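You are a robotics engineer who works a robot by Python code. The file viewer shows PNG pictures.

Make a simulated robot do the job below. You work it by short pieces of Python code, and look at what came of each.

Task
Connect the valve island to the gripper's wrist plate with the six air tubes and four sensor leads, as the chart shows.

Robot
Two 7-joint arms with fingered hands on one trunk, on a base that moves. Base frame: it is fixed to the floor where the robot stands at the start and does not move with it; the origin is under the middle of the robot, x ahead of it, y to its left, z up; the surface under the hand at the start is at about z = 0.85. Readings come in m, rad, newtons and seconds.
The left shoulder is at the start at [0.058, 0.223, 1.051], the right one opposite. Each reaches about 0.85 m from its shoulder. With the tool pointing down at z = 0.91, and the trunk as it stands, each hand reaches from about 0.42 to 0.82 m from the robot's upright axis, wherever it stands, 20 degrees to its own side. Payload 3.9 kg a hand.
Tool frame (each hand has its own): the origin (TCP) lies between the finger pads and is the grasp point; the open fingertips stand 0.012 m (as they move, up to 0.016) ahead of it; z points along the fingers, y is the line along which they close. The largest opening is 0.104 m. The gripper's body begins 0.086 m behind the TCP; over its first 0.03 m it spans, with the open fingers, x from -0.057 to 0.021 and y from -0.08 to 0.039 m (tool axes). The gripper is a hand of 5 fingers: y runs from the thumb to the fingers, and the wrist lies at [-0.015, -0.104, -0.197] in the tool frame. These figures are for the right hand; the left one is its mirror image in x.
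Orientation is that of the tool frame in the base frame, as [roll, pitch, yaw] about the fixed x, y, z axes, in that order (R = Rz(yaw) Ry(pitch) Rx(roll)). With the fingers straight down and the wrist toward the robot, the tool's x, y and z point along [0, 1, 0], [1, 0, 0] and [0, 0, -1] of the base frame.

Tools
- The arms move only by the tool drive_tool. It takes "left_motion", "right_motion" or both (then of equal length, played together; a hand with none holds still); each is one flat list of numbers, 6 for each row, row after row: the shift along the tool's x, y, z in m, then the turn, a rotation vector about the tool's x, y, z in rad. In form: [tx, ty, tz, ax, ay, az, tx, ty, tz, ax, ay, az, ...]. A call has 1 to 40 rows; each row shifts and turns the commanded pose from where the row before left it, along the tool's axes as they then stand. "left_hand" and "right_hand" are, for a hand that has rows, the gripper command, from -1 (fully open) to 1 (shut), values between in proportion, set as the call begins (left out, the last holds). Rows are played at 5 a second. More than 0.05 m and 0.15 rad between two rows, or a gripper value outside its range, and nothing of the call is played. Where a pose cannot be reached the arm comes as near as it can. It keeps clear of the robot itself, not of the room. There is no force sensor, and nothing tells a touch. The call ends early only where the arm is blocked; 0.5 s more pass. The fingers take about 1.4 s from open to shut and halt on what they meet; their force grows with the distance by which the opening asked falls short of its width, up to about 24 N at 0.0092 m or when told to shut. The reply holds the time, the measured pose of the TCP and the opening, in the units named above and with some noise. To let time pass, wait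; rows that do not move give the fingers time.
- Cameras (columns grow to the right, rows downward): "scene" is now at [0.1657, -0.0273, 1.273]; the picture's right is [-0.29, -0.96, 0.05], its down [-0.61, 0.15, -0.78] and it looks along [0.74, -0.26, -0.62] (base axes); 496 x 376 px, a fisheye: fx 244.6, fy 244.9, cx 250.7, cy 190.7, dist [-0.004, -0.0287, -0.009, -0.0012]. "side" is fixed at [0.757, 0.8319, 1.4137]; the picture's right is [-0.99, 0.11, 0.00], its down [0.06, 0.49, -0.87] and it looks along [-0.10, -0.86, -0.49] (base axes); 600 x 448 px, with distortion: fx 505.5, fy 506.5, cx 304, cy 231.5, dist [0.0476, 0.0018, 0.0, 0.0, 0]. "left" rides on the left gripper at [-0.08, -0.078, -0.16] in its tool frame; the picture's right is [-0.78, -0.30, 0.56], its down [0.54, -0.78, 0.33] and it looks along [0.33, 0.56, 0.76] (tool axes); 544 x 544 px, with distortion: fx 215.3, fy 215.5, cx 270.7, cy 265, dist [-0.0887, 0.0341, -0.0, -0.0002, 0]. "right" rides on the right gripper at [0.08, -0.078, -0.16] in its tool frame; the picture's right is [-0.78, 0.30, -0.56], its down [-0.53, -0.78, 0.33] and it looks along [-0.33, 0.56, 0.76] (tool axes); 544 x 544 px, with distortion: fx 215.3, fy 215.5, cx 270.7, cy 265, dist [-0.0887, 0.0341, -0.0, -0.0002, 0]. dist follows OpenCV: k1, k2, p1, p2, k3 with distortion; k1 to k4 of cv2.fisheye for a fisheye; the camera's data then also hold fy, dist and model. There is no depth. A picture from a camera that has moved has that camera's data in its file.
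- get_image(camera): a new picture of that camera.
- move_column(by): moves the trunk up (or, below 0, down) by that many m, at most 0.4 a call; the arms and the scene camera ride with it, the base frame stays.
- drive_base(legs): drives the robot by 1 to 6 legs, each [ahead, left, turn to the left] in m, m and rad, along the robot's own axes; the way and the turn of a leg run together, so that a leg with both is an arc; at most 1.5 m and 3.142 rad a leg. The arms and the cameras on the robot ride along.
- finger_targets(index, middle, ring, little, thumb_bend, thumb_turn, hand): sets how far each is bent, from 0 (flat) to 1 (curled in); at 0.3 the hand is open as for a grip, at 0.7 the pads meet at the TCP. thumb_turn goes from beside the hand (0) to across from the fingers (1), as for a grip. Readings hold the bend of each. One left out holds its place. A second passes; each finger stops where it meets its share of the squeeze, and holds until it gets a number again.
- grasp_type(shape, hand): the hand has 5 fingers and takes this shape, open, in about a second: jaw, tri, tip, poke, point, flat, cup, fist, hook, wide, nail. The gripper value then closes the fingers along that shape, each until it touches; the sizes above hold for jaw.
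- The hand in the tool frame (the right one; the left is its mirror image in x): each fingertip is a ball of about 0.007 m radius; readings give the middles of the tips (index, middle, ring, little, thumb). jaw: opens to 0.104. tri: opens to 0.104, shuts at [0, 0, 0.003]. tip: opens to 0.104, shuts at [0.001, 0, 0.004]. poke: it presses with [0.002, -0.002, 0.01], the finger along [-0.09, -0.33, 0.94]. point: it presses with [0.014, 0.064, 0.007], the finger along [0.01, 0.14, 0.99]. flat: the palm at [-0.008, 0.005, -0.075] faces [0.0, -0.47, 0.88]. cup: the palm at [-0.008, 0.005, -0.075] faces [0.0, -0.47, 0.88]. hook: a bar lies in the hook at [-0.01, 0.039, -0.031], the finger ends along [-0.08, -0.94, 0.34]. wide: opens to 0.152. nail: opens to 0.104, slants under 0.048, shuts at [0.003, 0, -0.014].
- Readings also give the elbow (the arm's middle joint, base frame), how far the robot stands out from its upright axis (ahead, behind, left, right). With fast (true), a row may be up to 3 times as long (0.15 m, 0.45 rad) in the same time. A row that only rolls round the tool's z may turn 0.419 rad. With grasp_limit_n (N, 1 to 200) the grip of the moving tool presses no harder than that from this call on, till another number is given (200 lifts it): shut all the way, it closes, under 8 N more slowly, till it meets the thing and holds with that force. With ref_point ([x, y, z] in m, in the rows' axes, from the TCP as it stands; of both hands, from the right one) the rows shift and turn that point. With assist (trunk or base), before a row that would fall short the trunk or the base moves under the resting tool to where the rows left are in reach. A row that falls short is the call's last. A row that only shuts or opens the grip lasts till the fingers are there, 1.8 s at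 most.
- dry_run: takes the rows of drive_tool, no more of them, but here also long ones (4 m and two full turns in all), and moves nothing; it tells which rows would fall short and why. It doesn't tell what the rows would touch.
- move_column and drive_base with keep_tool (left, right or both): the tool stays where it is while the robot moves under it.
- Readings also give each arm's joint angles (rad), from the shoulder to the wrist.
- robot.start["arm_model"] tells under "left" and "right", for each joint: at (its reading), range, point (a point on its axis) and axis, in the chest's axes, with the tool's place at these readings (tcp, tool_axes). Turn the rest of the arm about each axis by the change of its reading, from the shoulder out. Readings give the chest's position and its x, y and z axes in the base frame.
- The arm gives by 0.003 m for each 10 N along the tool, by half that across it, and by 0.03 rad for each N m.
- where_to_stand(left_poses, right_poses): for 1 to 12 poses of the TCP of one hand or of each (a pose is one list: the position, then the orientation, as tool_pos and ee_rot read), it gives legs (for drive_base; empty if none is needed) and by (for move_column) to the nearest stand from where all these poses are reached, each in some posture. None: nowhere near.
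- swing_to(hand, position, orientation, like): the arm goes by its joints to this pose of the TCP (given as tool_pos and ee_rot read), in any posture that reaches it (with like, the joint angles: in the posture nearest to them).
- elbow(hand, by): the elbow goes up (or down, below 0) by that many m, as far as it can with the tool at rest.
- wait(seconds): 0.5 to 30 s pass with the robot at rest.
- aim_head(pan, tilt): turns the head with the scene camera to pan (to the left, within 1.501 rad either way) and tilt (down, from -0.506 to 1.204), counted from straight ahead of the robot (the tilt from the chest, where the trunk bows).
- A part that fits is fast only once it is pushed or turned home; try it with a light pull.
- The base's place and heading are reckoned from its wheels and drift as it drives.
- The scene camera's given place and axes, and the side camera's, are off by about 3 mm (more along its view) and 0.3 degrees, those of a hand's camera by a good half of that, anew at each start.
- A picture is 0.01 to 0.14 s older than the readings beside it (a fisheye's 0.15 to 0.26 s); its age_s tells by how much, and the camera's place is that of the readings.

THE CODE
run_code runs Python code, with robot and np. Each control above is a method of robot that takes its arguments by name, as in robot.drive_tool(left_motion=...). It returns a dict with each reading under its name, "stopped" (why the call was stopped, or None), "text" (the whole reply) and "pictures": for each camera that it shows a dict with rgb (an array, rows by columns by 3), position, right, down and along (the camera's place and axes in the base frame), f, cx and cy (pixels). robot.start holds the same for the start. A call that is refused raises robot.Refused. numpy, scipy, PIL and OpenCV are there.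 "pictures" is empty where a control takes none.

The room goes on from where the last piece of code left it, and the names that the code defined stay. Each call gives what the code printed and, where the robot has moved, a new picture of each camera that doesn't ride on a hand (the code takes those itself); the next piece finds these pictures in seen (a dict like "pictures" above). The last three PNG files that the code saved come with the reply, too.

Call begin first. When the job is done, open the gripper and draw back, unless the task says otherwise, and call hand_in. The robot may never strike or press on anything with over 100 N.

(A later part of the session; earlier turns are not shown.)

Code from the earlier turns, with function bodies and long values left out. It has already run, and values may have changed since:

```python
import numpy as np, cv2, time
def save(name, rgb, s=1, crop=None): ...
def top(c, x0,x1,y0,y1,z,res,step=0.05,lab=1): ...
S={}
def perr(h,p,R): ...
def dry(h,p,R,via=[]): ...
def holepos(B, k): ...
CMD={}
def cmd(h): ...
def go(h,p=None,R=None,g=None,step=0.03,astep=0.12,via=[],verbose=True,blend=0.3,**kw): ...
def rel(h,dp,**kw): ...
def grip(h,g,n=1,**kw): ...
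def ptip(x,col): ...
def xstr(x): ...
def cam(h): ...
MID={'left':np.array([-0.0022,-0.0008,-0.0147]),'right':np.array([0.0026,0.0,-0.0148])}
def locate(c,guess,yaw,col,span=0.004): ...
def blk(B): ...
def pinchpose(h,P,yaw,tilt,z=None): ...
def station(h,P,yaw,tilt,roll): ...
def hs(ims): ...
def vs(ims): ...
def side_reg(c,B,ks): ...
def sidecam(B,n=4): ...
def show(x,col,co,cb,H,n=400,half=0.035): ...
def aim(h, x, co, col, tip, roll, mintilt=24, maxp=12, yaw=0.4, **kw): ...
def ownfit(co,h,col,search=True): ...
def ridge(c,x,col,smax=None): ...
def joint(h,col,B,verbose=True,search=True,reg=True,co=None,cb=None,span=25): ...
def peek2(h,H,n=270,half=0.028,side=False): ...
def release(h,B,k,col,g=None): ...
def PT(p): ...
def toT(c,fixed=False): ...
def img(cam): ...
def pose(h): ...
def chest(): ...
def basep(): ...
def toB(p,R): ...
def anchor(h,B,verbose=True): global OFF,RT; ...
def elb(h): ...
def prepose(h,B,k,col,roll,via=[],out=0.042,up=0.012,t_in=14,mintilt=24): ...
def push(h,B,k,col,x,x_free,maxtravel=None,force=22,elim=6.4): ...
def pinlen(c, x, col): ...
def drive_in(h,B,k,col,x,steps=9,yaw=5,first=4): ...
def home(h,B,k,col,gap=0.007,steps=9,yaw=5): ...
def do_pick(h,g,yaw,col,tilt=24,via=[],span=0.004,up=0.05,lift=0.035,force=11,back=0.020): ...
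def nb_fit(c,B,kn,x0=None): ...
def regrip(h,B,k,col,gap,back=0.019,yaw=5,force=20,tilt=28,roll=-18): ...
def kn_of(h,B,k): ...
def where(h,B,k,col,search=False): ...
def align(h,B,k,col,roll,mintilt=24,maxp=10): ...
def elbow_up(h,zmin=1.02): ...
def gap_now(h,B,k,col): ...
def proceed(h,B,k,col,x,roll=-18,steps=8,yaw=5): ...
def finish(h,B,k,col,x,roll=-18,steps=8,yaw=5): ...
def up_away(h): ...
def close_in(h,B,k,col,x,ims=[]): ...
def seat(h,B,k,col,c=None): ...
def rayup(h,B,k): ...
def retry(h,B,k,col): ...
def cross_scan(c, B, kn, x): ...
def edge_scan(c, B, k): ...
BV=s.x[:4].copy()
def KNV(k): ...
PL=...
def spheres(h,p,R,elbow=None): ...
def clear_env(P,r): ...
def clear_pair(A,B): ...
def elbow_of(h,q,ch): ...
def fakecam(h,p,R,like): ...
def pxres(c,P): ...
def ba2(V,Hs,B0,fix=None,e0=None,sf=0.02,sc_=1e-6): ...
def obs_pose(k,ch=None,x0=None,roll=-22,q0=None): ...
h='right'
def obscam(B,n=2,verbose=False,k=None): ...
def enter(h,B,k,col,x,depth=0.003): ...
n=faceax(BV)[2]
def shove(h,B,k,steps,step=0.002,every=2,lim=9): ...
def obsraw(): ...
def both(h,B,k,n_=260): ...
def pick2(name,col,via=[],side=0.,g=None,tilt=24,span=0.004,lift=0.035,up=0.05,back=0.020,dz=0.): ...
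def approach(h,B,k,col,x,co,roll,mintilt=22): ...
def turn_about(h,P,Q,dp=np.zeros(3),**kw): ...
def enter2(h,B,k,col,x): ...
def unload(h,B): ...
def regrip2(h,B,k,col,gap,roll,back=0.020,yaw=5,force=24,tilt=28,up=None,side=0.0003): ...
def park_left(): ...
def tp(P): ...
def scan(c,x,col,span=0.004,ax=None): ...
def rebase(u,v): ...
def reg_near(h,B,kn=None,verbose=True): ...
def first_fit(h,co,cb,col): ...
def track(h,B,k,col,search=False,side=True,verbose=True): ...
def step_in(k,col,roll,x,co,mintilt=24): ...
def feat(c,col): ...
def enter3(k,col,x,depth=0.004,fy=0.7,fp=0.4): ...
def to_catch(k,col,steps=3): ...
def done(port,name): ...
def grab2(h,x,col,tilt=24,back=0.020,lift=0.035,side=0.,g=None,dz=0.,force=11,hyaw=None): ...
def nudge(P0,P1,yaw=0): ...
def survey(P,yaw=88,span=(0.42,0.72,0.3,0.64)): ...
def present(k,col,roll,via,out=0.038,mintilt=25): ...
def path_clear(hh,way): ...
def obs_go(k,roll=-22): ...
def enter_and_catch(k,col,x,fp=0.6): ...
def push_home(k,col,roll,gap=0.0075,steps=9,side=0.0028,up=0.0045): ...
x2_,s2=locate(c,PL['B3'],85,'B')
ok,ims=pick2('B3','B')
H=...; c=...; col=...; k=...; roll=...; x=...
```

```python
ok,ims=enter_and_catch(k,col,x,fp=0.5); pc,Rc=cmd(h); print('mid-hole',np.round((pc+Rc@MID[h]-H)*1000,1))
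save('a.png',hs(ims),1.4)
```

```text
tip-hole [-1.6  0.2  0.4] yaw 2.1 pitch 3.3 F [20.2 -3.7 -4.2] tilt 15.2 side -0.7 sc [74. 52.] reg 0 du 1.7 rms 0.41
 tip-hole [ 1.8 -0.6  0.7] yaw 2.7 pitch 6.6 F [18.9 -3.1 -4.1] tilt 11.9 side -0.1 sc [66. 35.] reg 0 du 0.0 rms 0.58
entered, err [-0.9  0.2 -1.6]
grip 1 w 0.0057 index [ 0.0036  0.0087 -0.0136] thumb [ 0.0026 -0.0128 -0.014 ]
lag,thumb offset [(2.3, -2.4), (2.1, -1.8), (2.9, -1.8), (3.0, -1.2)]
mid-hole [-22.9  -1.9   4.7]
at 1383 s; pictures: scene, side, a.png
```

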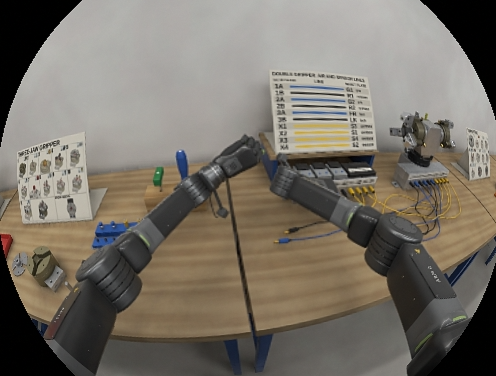

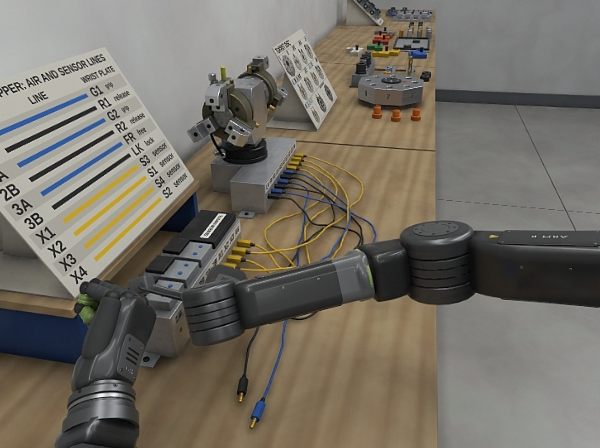

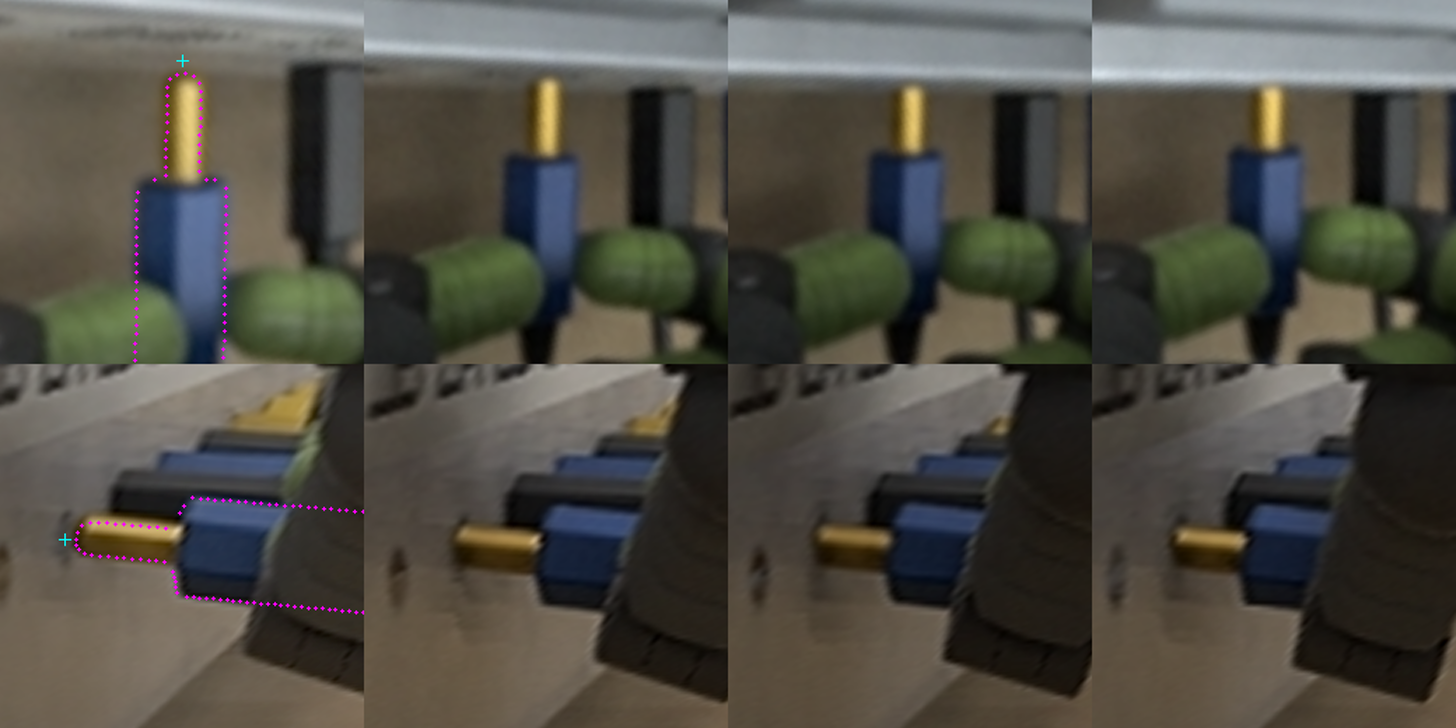

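```python
unload(h,BV); rel(h,[0,-0.0006,0.002],verbose=False)
ims=[both(h,BV,k)]+shove(h,BV,k,3,every=1,lim=4.5); pc,Rc=cmd(h); print('mid-hole',np.round((pc+Rc@MID[h]-H)*1000,1),np.round(perr(h,pc,Rc)[0],1))
save('a.png',hs(ims),1.4)
```

```text
lag,thumb offset [(2.7, -2.6), (4.0, -2.6), (4.4, -2.6)]
mid-hole [-18.9  -2.5   6.7] [-4.4  0.3 -1.2]
at 1386 s; pictures: scene, side, a.png
```

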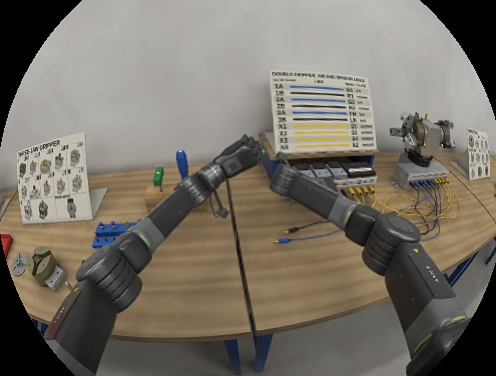

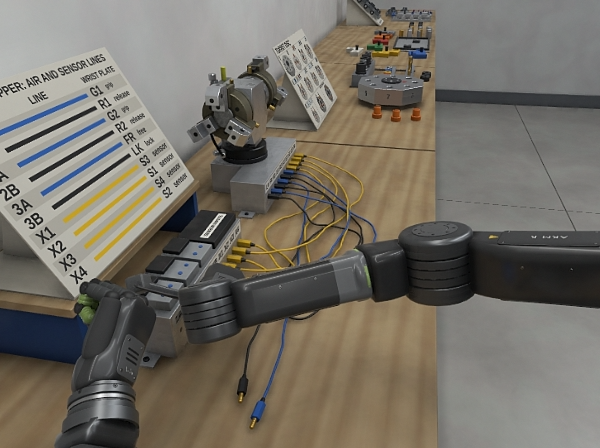

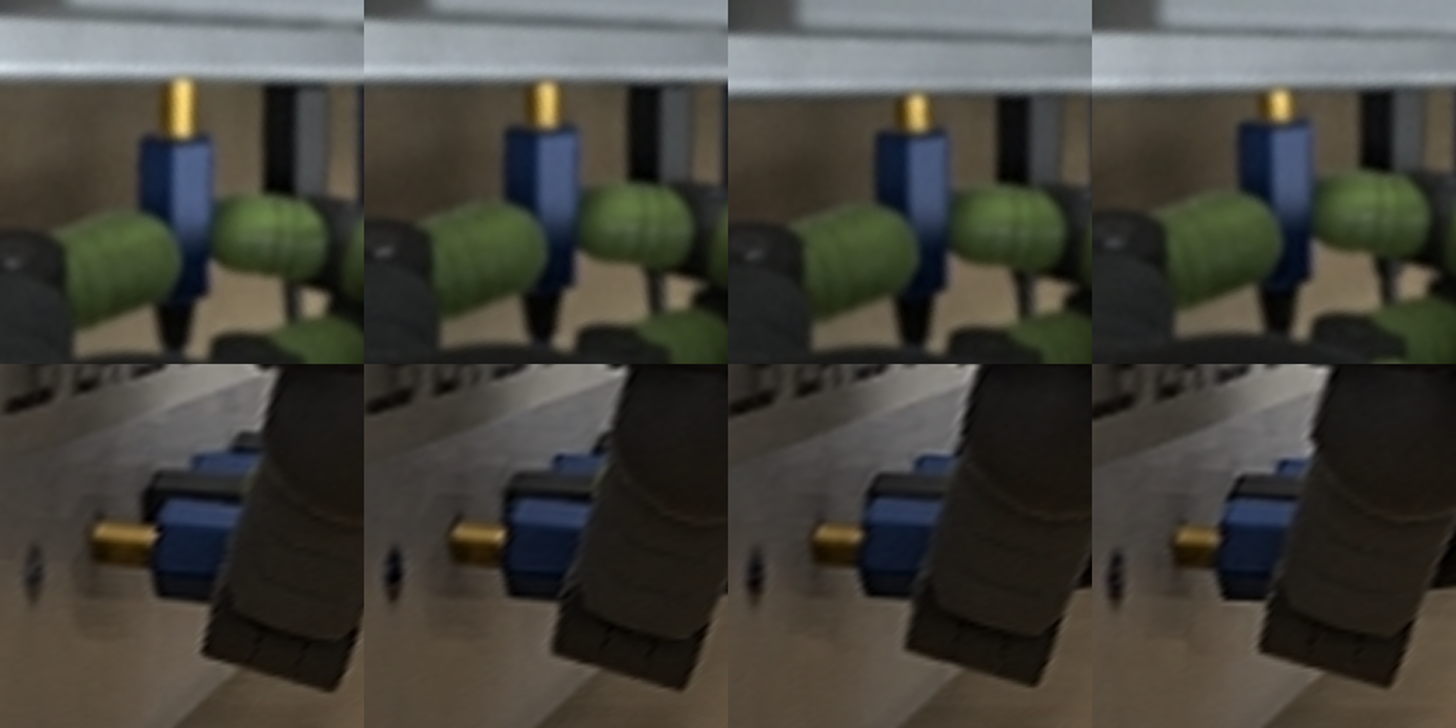

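```python
unload(h,BV)
ims=regrip2(h,BV,k,col,0.0065,roll,side=0.0038,up=0.0043,back=0.0205,force=24); ims.append(both(h,BV,k)); print(np.round(perr(h,*CMD[h])[0],1))
ims+=shove(h,BV,k,7,every=2,lim=7)
save('a.png',hs(ims),1.0)
```

```text
grip 0.6 w 0.0217 index [ 0.0037  0.0179 -0.0132] thumb [ 0.0031 -0.0169 -0.0158]
grip 1 w 0.0052 index [ 0.005   0.0079 -0.0121] thumb [ 0.0019 -0.0143 -0.0142]
[-0.8  2.  -1.4]
lag,thumb offset [(2.6, -3.1), (4.4, -3.1), (5.1, -3.9), (4.6, -4.4), (6.3, -5.5), (7.0, -5.5), (6.5, -5.7)]
at 1396 s; pictures: scene, side, a.png
```

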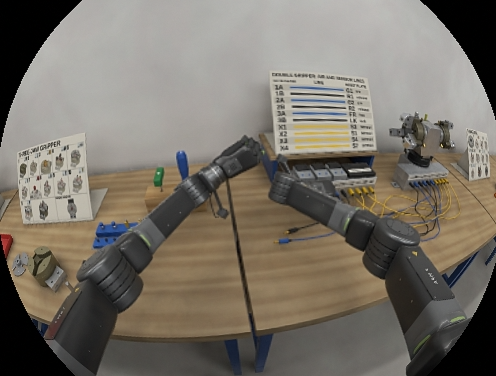

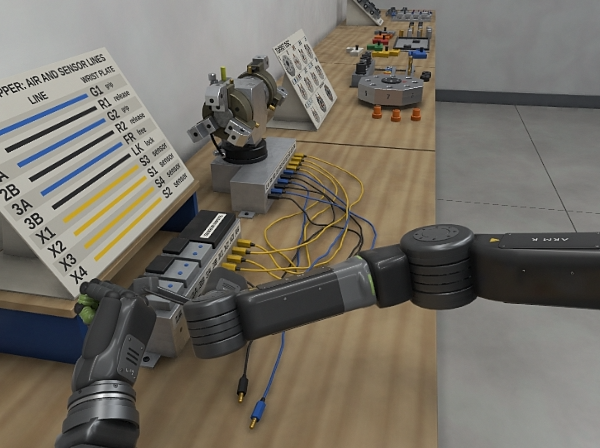

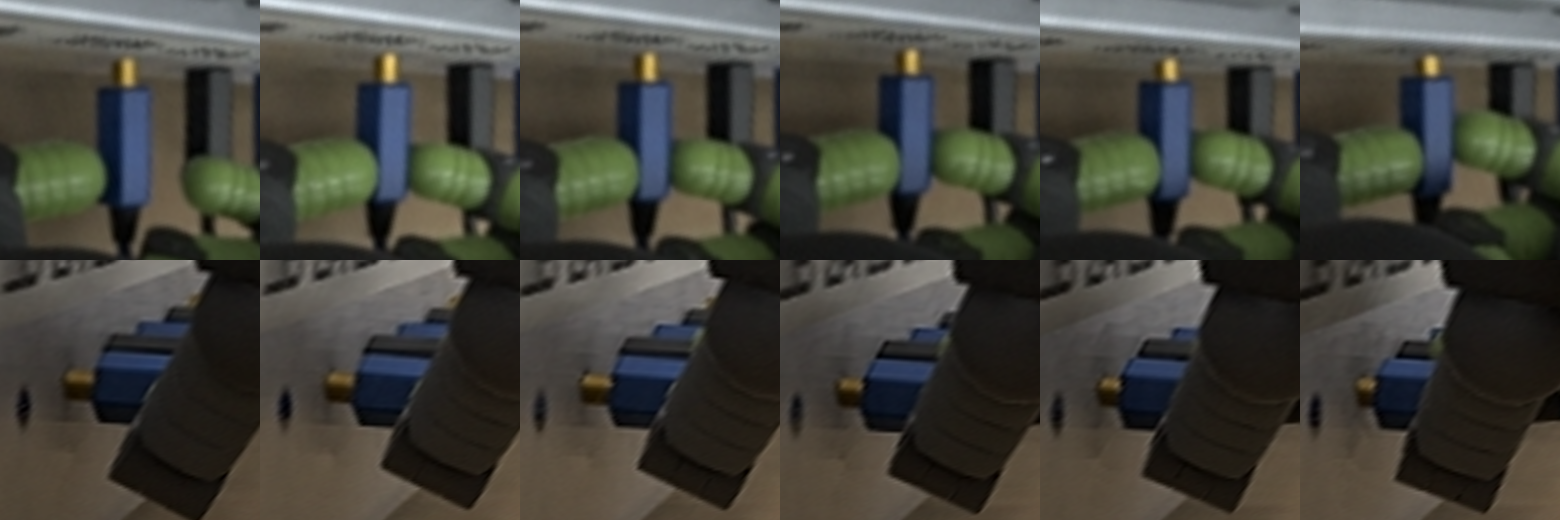

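```python
unload(h,BV)
ims=regrip2(h,BV,k,col,0.004,roll,side=0.0051,up=0.0046,back=0.0205,force=24); ims.append(both(h,BV,k)); print(np.round(perr(h,*CMD[h])[0],1))
ims+=shove(h,BV,k,7,every=2,lim=7)
save('a.png',hs(ims),1.0)
```

```text
grip 0.6 w 0.0216 index [ 0.0028  0.018  -0.0132] thumb [ 0.0016 -0.0188 -0.0152]
grip 1 w 0.0061 index [ 0.0039  0.0087 -0.0125] thumb [ 0.0021 -0.0139 -0.0148]
[-0.3  4.  -0.8]
lag,thumb offset [(2.2, -1.6), (4.3, -1.6), (6.1, -2.4), (3.6, -4.2), (3.9, -4.2), (5.4, -4.2), (6.2, -3.5)]
at 1404 s; pictures: scene, side, a.png
```

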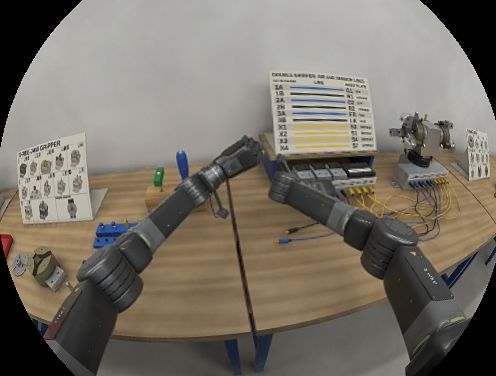

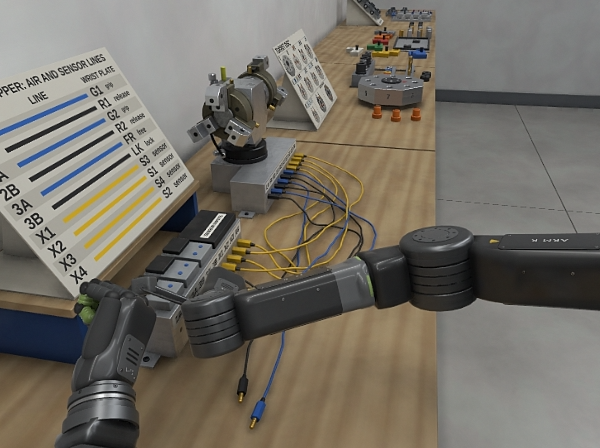

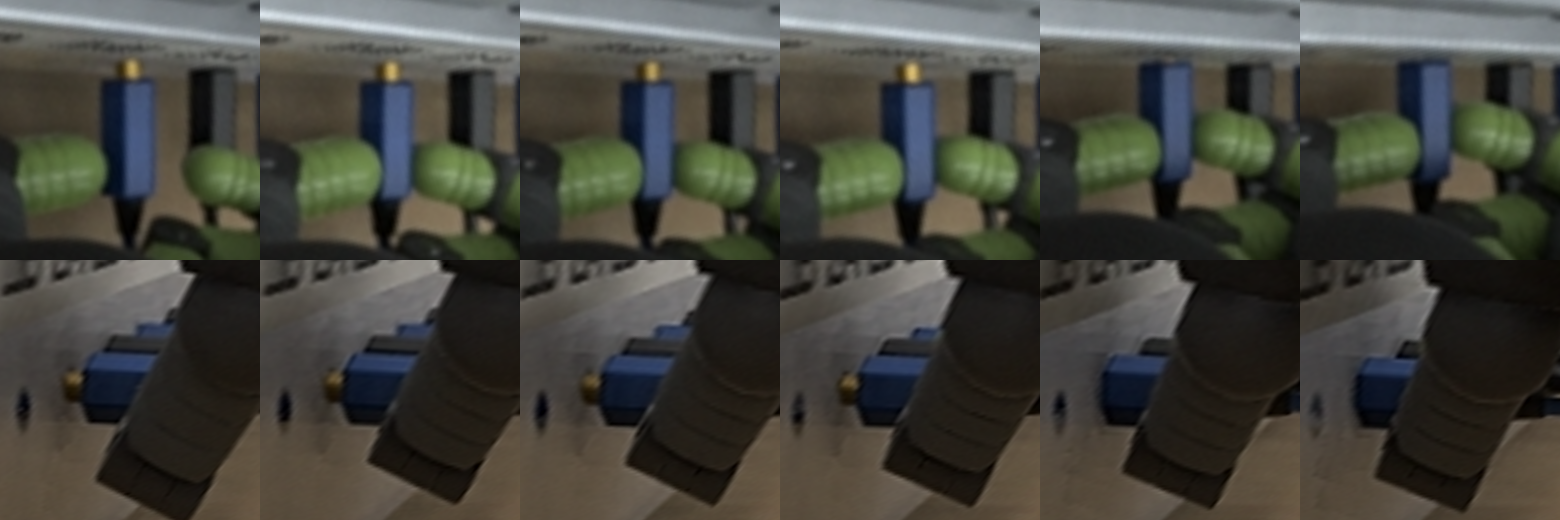

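```python
ims=done('2A','B3'); save('a.png',hs(ims))
go(h,*station(h,(0.62,0.47,0.97),85,24,0),g=0.5,via=[station(h,(0.64,0.43,0.97),40,24,-5)],verbose=False); elbow_up(h)
c=cam(h); x2_,s2=locate(c,(0.636,0.556),100,'K'); x3_,s3=locate(c,(0.605,0.594),90,'B'); print(xstr(x2_),s2,xstr(x3_),s3)
save('b.png',top(c,0.50,0.78,0.33,0.68,0.856,0.0005,0.05,1))
```

```text
grip 1 w 0.0071 index [ 0.0038  0.0086 -0.014 ] thumb [-0.0002 -0.0134 -0.0149]
grip 0.56 w 0.0238 index [ 0.0014  0.0188 -0.0139] thumb [ 0.0017 -0.0191 -0.0148]
seat 2 gap mm 0.5 score 4 reg 11
left parked [0.6098 0.9936 1.1994] [0.208 1.284 1.093]
F [638.  555.3 855. ] yaw 101.2 pitch 0.1 roll 2 [70.3744] F [605.7 592.1 855. ] yaw 88.0 pitch 0.1 roll 7 [75.3951]
at 1419 s; pictures: scene, side, a.png, b.png
```

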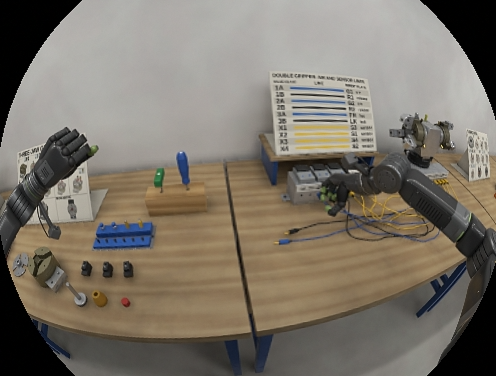

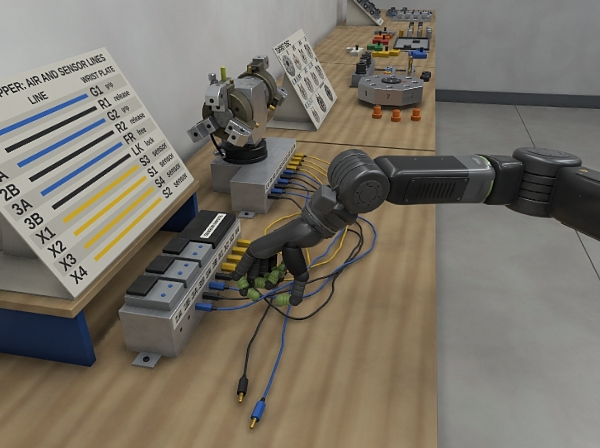

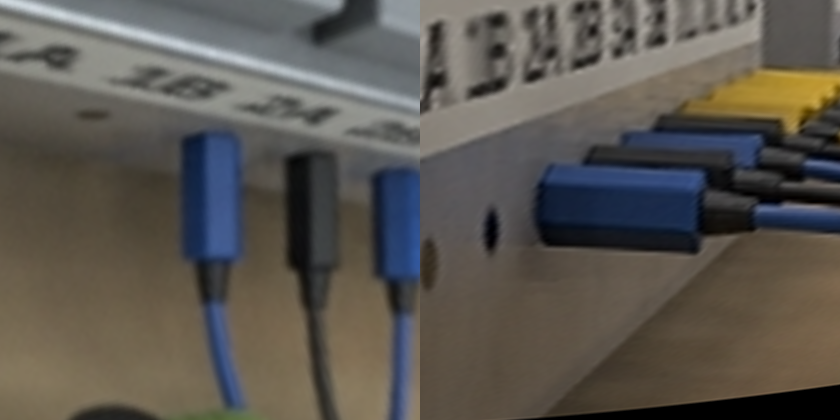

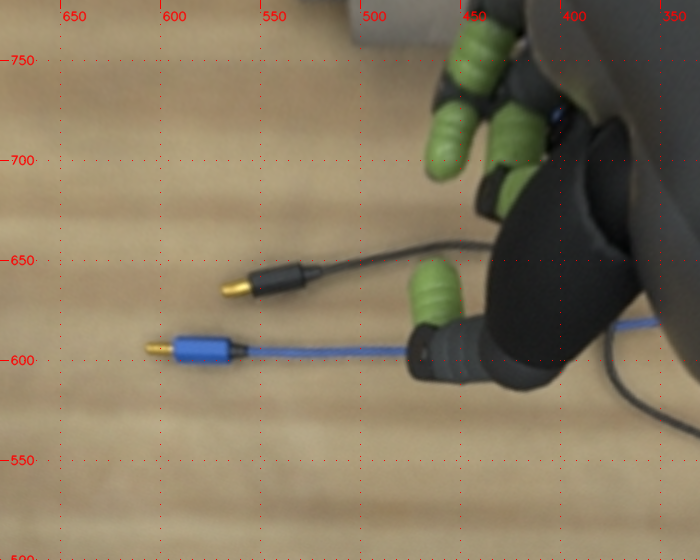

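```python
nudge((0.622,0.581),(0.586,0.581))
c,im=survey((0.62,0.47,0.96),span=(0.50,0.75,0.4,0.68))
PL['K1']=(0.638,0.555,101)
ok,ims=pick2('K1','K'); save('a.png',hs(ims+[im]))
if ok:
    k=1; col='K'; H=holepos(BV,k); roll=-20
    x,co,i2=present(k,col,roll,[station(h,(0.625,0.52,0.93),85,24,0),station(h,(0.60,0.47,0.945),50,24,-5),station(h,(0.62,0.42,0.95),15,24,-12),station(h,(0.665,0.43,0.935),0,24,-18)])
    save('b.png',hs(i2),1.1)
```

```text
right at [0.5576 0.5689 0.8646] err [-1.4  1.4  1.2] [-0.1 -0.  -0. ] w 0.0961
right at [0.5226 0.5692 0.8631] err [-0.4  1.6 -0.3] [ 0.2 -0.2 -0. ] w 0.0961
grip 0.5 w 0.0246 index [ 0.0019  0.02   -0.0126] thumb [ 0.0022 -0.0212 -0.0155]
plug F [638.3 555.4 855. ] yaw 101.8 pitch 0.1 roll -1 score [92.]
down err [0.3 0.6 0.3] tips z [858.2 858.9]
grip 1 w 0.0102 index [ 0.0032  0.0112 -0.0129] thumb [ 0.003  -0.0146 -0.0149]
held w 0.0078
grip 1 w 0.0058 index [ 0.0037  0.0085 -0.0133] thumb [ 0.0032 -0.013  -0.0143]
q [1.332, 0.461, -1.37, 1.272, 0.267, -1.908, 2.246] elbow [0.371 0.403 1.033]
obs 1 [ 32.2   8.   15.9 -28.4  96.2  61.5] {'ce': np.float64(0.035), 'cp': np.float64(0.045), 'res': np.float64(1.61), 'uv': array([475., 114.]), 'reach': np.float64(0.609), 'pen': np.float64(0.0)} q [ 1.31  0.07 -1.16  0.66  0.19  0.69 -0.25] e 0.000 m 0.47 elbow [0.4  0.98 1.02]
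clear [0.035 0.168 0.123 0.07  0.049 0.057]
left [0.79   0.6617 1.0585] [0.399 0.984 1.024] [1.304, 0.084, -1.157, 0.7, 0.187, 0.672, -0.253]
reg left H 01 L 0123456789 d [-1.3  1.7  1.9  1.  -0.4  1.8] rms 0.13
 tip-hole [-37.6  -1.9  10.7] yaw 0.7 pitch 9.4 F [19.1 -2.  -3.9] tilt 14.1 side 2.7 sc [82. 82.] reg 12
 tip-hole [-28.2  -0.3   6.1] yaw 3.0 pitch 9.4 F [19.3 -1.9 -3.7] tilt 13.7 side 2.7 sc [81. 67.] reg 11 du 0.1 rms 0.15
 tip-hole [-16.    0.1   2.9] yaw 2.4 pitch 9.8 F [19.4 -1.7 -3.7] tilt 13.6 side 3.4 sc [75. 61.] reg 9 du 0.2 rms 0.17
 tip-hole [-9.7 -1.7 -0.6] yaw 1.6 pitch 8.9 F [19.5 -1.7 -3.6] tilt 14.7 side 3.8 sc [72. 58.] reg 7 du -0.1 rms 0.19
 tip-hole [-3.9  0.9 -0. ] yaw 1.8 pitch 8.8 F [19.3 -1.6 -3.4] tilt 14.9 side 3.6 sc [69. 58.] reg 6 du -0.1 rms 0.25
at 1454 s; pictures: scene, side, a.png, b.png
```

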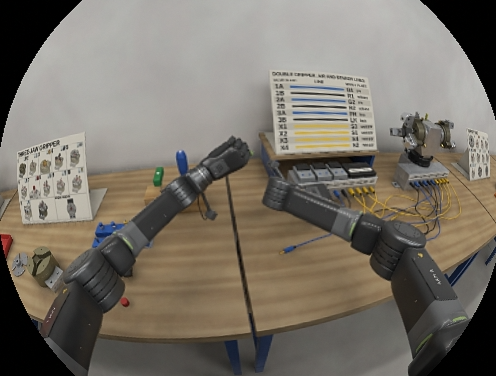

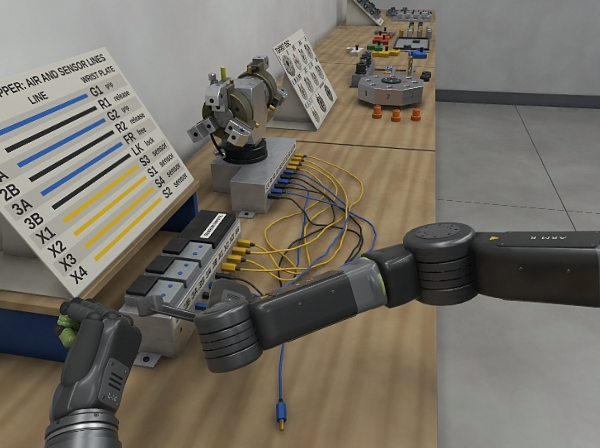

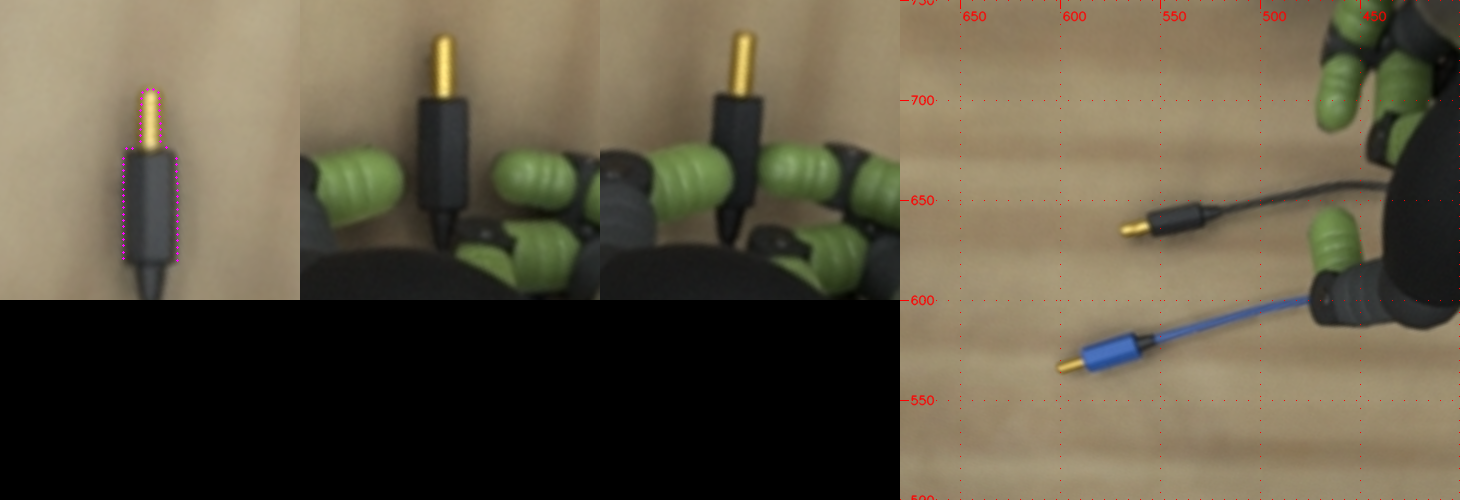

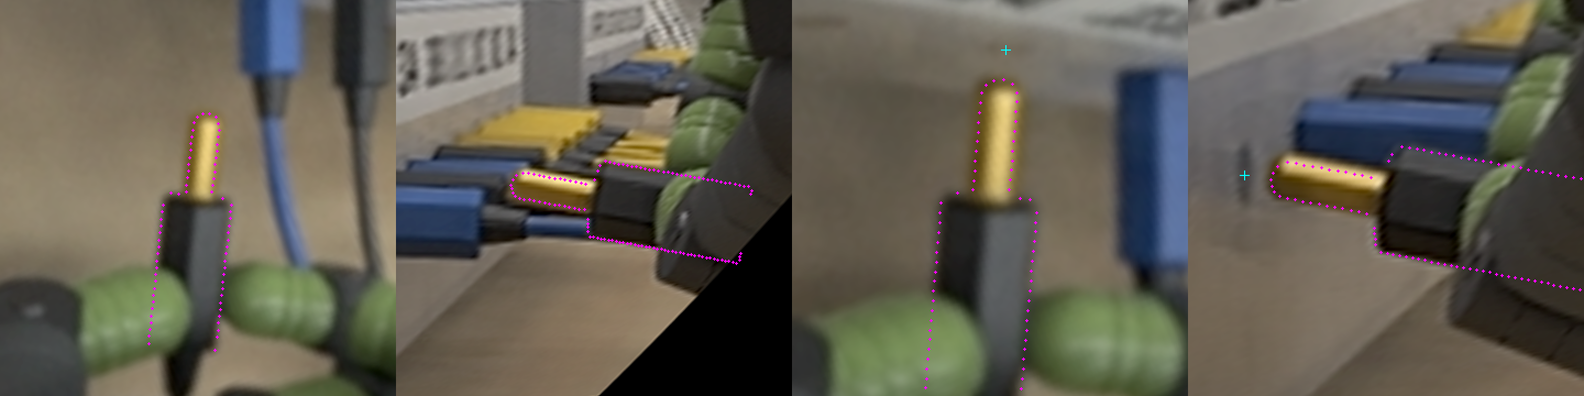

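```python
def enter_and_catch(k,col,x,fp=0.6,lift=0.0015):
    H=holepos(BV,k); x2,ims=enter3(k,col,x,depth=0.005,fp=fp); d=(ptip(x2,col)-H)@n
    if d<0.0012: print('not in'); return False,ims
    grip(h,1,n=2,grasp_limit_n=18); rel(h,n*0.001+[0,0,lift],verbose=False); ims+=shove(h,BV,k,4,every=2,lim=4.5)
    pc,Rc=cmd(h); print('mid-hole',np.round((pc+Rc@MID[h]-H)*1000,1),np.round(perr(h,pc,Rc)[0],1)); return True,ims
ok,ims=enter_and_catch(k,col,x,fp=0.6)
save('a.png',hs(ims),1.4)
```

```text
tip-hole [-2.6  0.2 -0.4] yaw 0.6 pitch 4.1 F [19.3 -1.6 -3.4] tilt 14.5 side 3.9 sc [66. 51.] reg 0 du 0.9 rms 0.49
 tip-hole [ 1.6 -0.5  0.7] yaw 3.3 pitch 9.3 F [16.3 -1.3 -4. ] tilt 8.6 side 3.2 sc [61. 34.] reg 0 du 1.1 rms 0.75
entered, err [-0.8 -1.7  0.1]
grip 1 w 0.0052 index [ 0.0049  0.0091 -0.0133] thumb [ 0.0032 -0.013  -0.0143]
lag,thumb offset [(2.8, -1.9), (1.2, -2.7), (1.1, -1.0), (2.5, 0.1)]
mid-hole [-21.    0.2   4.6] [-2.5 -2.1 -0.5]
at 1462 s; pictures: scene, side, a.png
```

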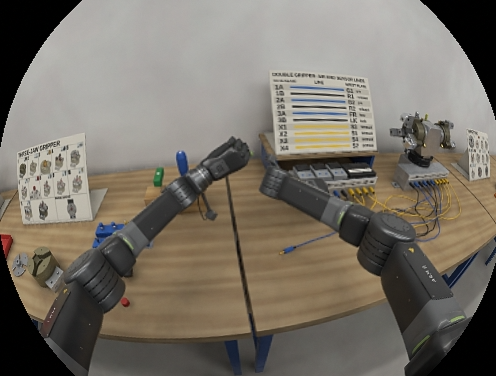

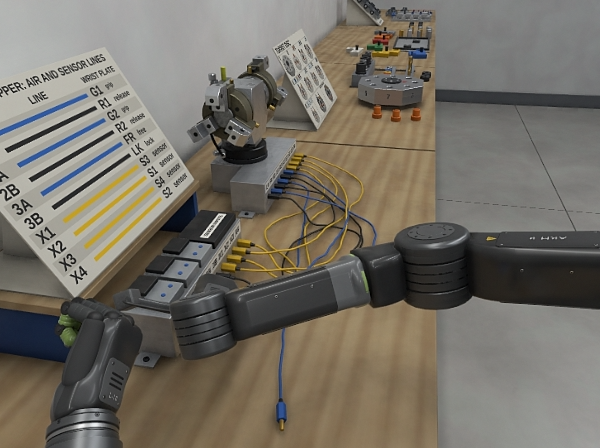

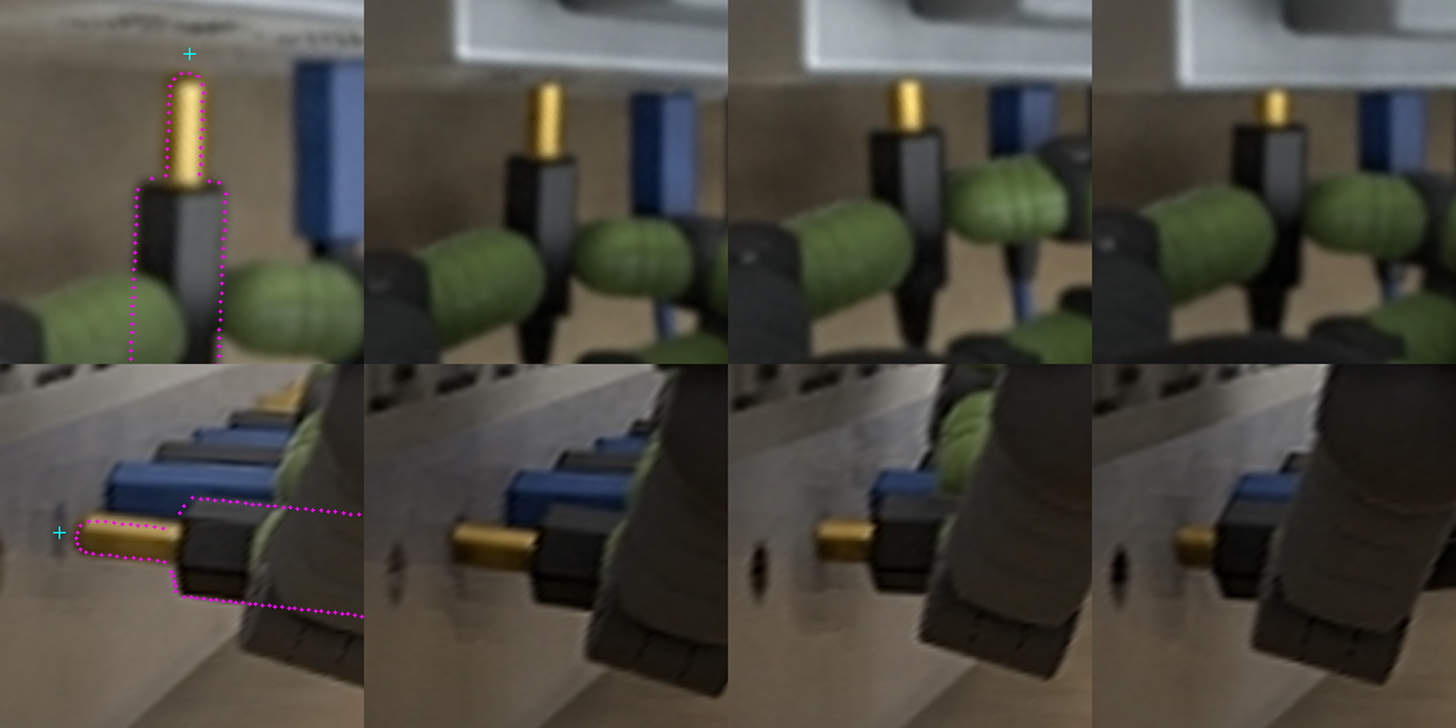

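```python
unload(h,BV)
ims=regrip2(h,BV,k,col,0.0055,roll,side=0.0026,up=0.0038,back=0.0205,force=24); ims.append(both(h,BV,k)); print(np.round(perr(h,*CMD[h])[0],1))
ims+=shove(h,BV,k,7,every=2,lim=7)
save('a.png',hs(ims),1.0)
```

```text
grip 0.6 w 0.0214 index [ 0.0032  0.0174 -0.0146] thumb [ 0.0037 -0.0191 -0.0144]
grip 1 w 0.005 index [ 0.004   0.0079 -0.0139] thumb [ 0.0022 -0.0135 -0.0142]
[-0.5  1.1  0.4]
lag,thumb offset [(2.0, -2.0), (3.8, -2.0), (4.7, -3.7), (3.7, -3.7), (3.0, -2.9), (3.7, -2.9), (5.1, -2.9)]
at 1472 s; pictures: scene, side, a.png
```

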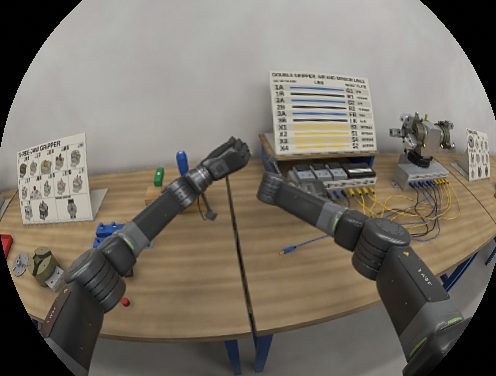

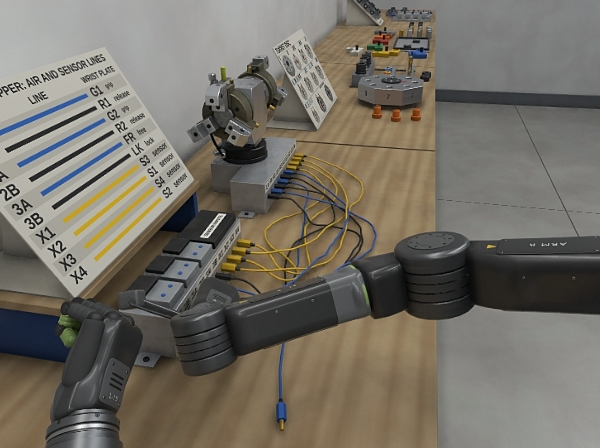

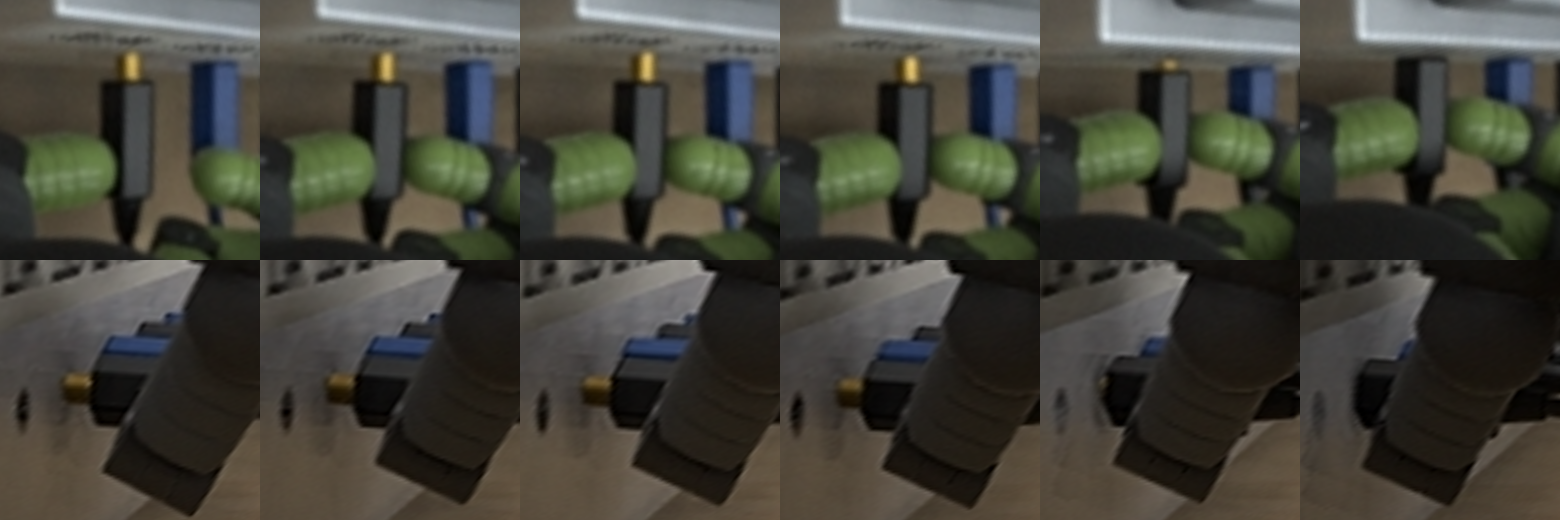

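```python
shove(h,BV,k,1)
ims=done('1B','K1')
go(h,*station(h,(0.62,0.46,0.99),50,24,0),verbose=False)
rebase(0.05,0.795); elbow_up(h); c=anchor(h,BV)
PL['B1']=(0.571,0.588,106)
p,R=pinchpose(h,(0.576,0.569),106,24); t=dry(h,p,R,via=[station(h,(0.59,0.52,0.93),106,24,0)]); print(t[:100])
ok=False
if 'fall short' not in t: ok,i2=pick2('B1','B'); ims+=i2
save('a.png',hs(ims))
```

```text
lag,thumb offset [(6.4, -3.9)]
grip 1 w 0.0051 index [ 0.0038  0.0089 -0.0126] thumb [ 0.0028 -0.0137 -0.0148]
grip 0.56 w 0.0228 index [ 0.0033  0.0186 -0.0133] thumb [ 0.002  -0.0205 -0.0154]
seat 1 gap mm 0.0 score 7 reg 8
left parked [0.6102 0.9967 1.1989] [0.209 1.282 1.092]
base [ 0.0543  0.8002 -0.0074] None
reg right H 0 L 0123456789 d [-0.1  1.7  0.5  0.  -4.7  1.5] rms 0.08
reg right H 0 L 0123456789 d [-0.5 -0.   1.2  0.1 -1.6 -0.1] rms 0.07
OFF [0.1 1.5 0. ] base [ 0.0551  0.8012 -0.006 ]
reg right H 0 L 0123456789 d [-0.2  0.1  1.1 -0.4 -1.  -0.3] rms 0.08
every row is in reach
right fingertips at the last pose, as now bent (base frame): [[0.753, 0.342, 0
plug F [572.1 589.8 855. ] yaw 107.1 pitch 0.1 roll 1 score [89.]
down err [1.7 0.1 1.6] tips z [858.1 858.8]
grip 1 w 0.007 index [ 0.0045  0.0091 -0.0138] thumb [ 0.0028 -0.0136 -0.0149]
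held w 0.0065
grip 1 w 0.0064 index [ 0.0045  0.0091 -0.0126] thumb [ 0.0028 -0.0128 -0.0141]
at 1495 s; pictures: scene, side, a.png
```

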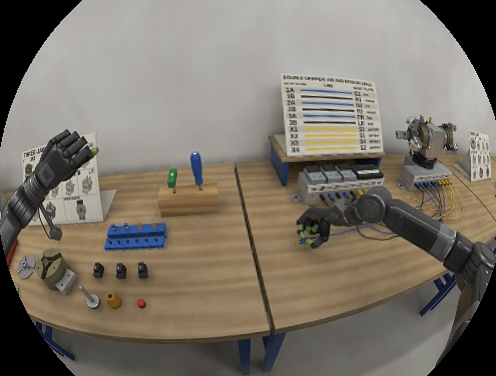

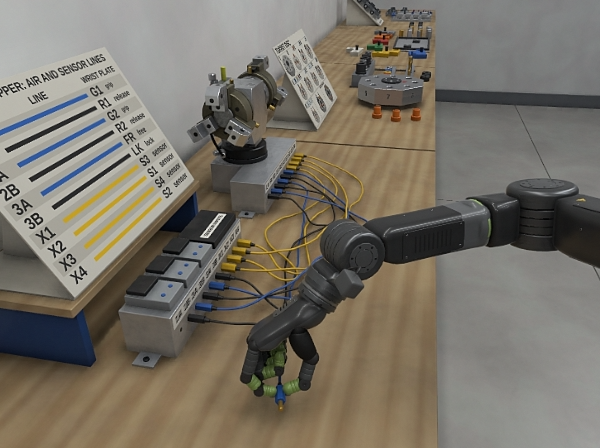

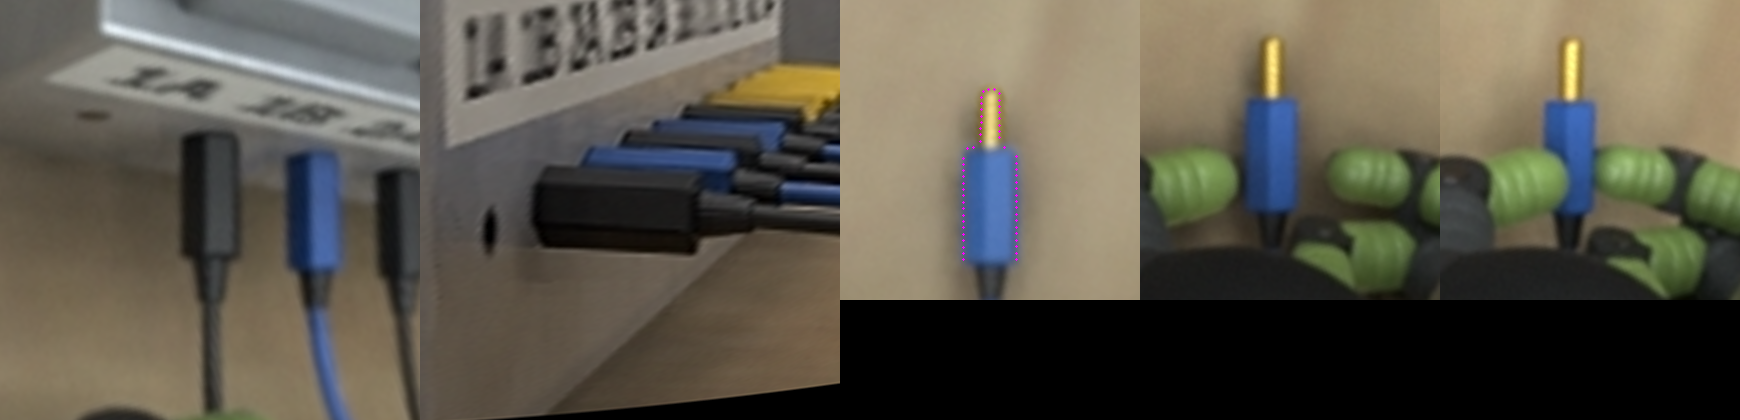

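```python
k=0; col='B'; H=holepos(BV,k); roll=-20
x,co,i2=present(k,col,roll,[station(h,(0.58,0.55,0.92),90,24,0),station(h,(0.585,0.50,0.94),50,24,-5),station(h,(0.62,0.455,0.945),15,24,-12),station(h,(0.665,0.46,0.935),0,24,-18)])
save('b.png',hs(i2),1.1)
```

```text
q [1.295, 0.485, -1.34, 1.276, 0.232, -1.88, 2.224] elbow [0.364 0.439 1.031]
obs 0 [ 32.2   8.   15.9 -28.2  96.3  61.6] {'ce': np.float64(0.035), 'cp': np.float64(0.045), 'res': np.float64(1.62), 'uv': array([475., 113.]), 'reach': np.float64(0.614), 'pen': np.float64(0.0)} q [ 1.31  0.02 -1.18  0.6   0.21  0.71 -0.28] e 0.000 m 0.42 elbow [0.4  1.01 1.03]
clear [0.035 0.194 0.146 0.07  0.035 0.047]
left [0.7893 0.6898 1.0595] [0.398 1.01  1.027] [1.3, 0.03, -1.147, 0.634, 0.173, 0.691, -0.265]
reg left H 0 L 0123456789 d [-1.3 -0.2  0.8  0.7 -0.5  0.9] rms 0.11
 tip-hole [-39.   -4.9  12.1] yaw 0.8 pitch 6.2 F [18.6 -2.3 -3.9] tilt 17.2 side 2.0 sc [85. 58.] reg 10
 tip-hole [-28.    2.8   7.4] yaw 2.4 pitch 8.5 F [18.5 -2.3 -4. ] tilt 16.0 side 2.1 sc [84. 67.] reg 8 du -0.0 rms 0.09
 tip-hole [-16.8  -0.7  -0.6] yaw 1.4 pitch 7.1 F [18.4 -2.3 -3.9] tilt 17.7 side 2.4 sc [77. 58.] reg 8 du 0.1 rms 0.12
 tip-hole [-9.1 -0.6  0.2] yaw 1.7 pitch 6.9 F [18.3 -2.2 -3.6] tilt 17.8 side 2.1 sc [74. 53.] reg 6 du 0.1 rms 0.20
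 tip-hole [-2.3  0.8 -0.1] yaw 1.5 pitch 7.0 F [18.3 -2.3 -3.9] tilt 17.8 side 2.3 sc [74. 49.] reg 0 du 0.8 rms 0.28
at 1510 s; pictures: scene, side, b.png
```

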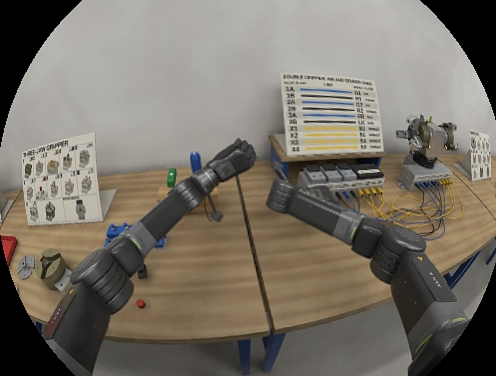

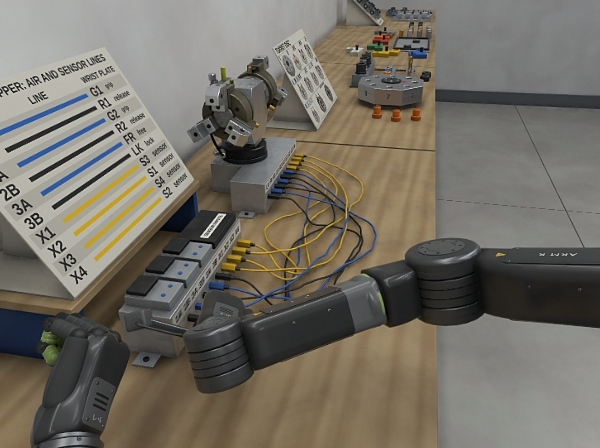

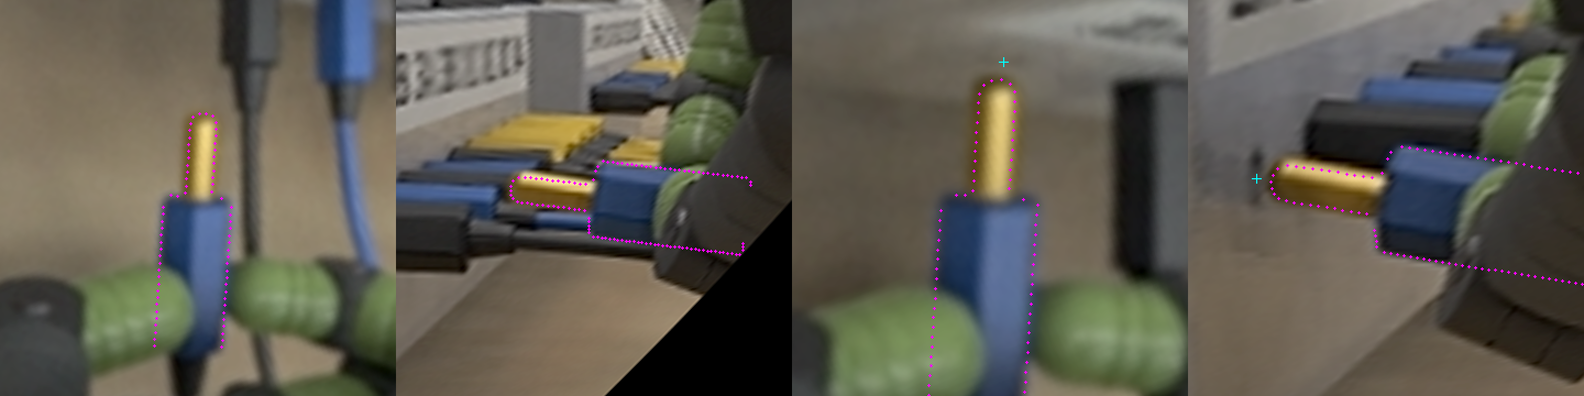

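```python
rel(h,-n*0.0015,verbose=False); x[:3]-=n*0.0015
ok,ims=enter_and_catch(k,col,x,fp=0.6,lift=0.0012)
save('a.png',hs(ims),1.4)
```

```text
tip-hole [-5.2 -0.2 -0. ] yaw 0.1 pitch 2.6 F [18.4 -2.3 -3.9] tilt 18.0 side 2.7 sc [74. 57.] reg 0 du 0.2 rms 0.26
 tip-hole [ 3.6 -0.3 -0.3] yaw -1.2 pitch 4.4 F [16.8 -2.  -4.6] tilt 16.8 side 4.5 sc [59. 29.] reg 0 du 0.6 rms 0.73
entered, err [ 0.3  0.3 -0.4]
grip 1 w 0.0048 index [ 0.0046  0.0078 -0.0135] thumb [ 0.0018 -0.013  -0.015 ]
lag,thumb offset [(1.4, -3.9), (-0.1, -3.9), (2.0, -3.9), (1.3, -3.9)]
mid-hole [-19.2   0.1   3.6] [-1.3 -0.1  0.1]
at 1517 s; pictures: scene, side, a.png
```

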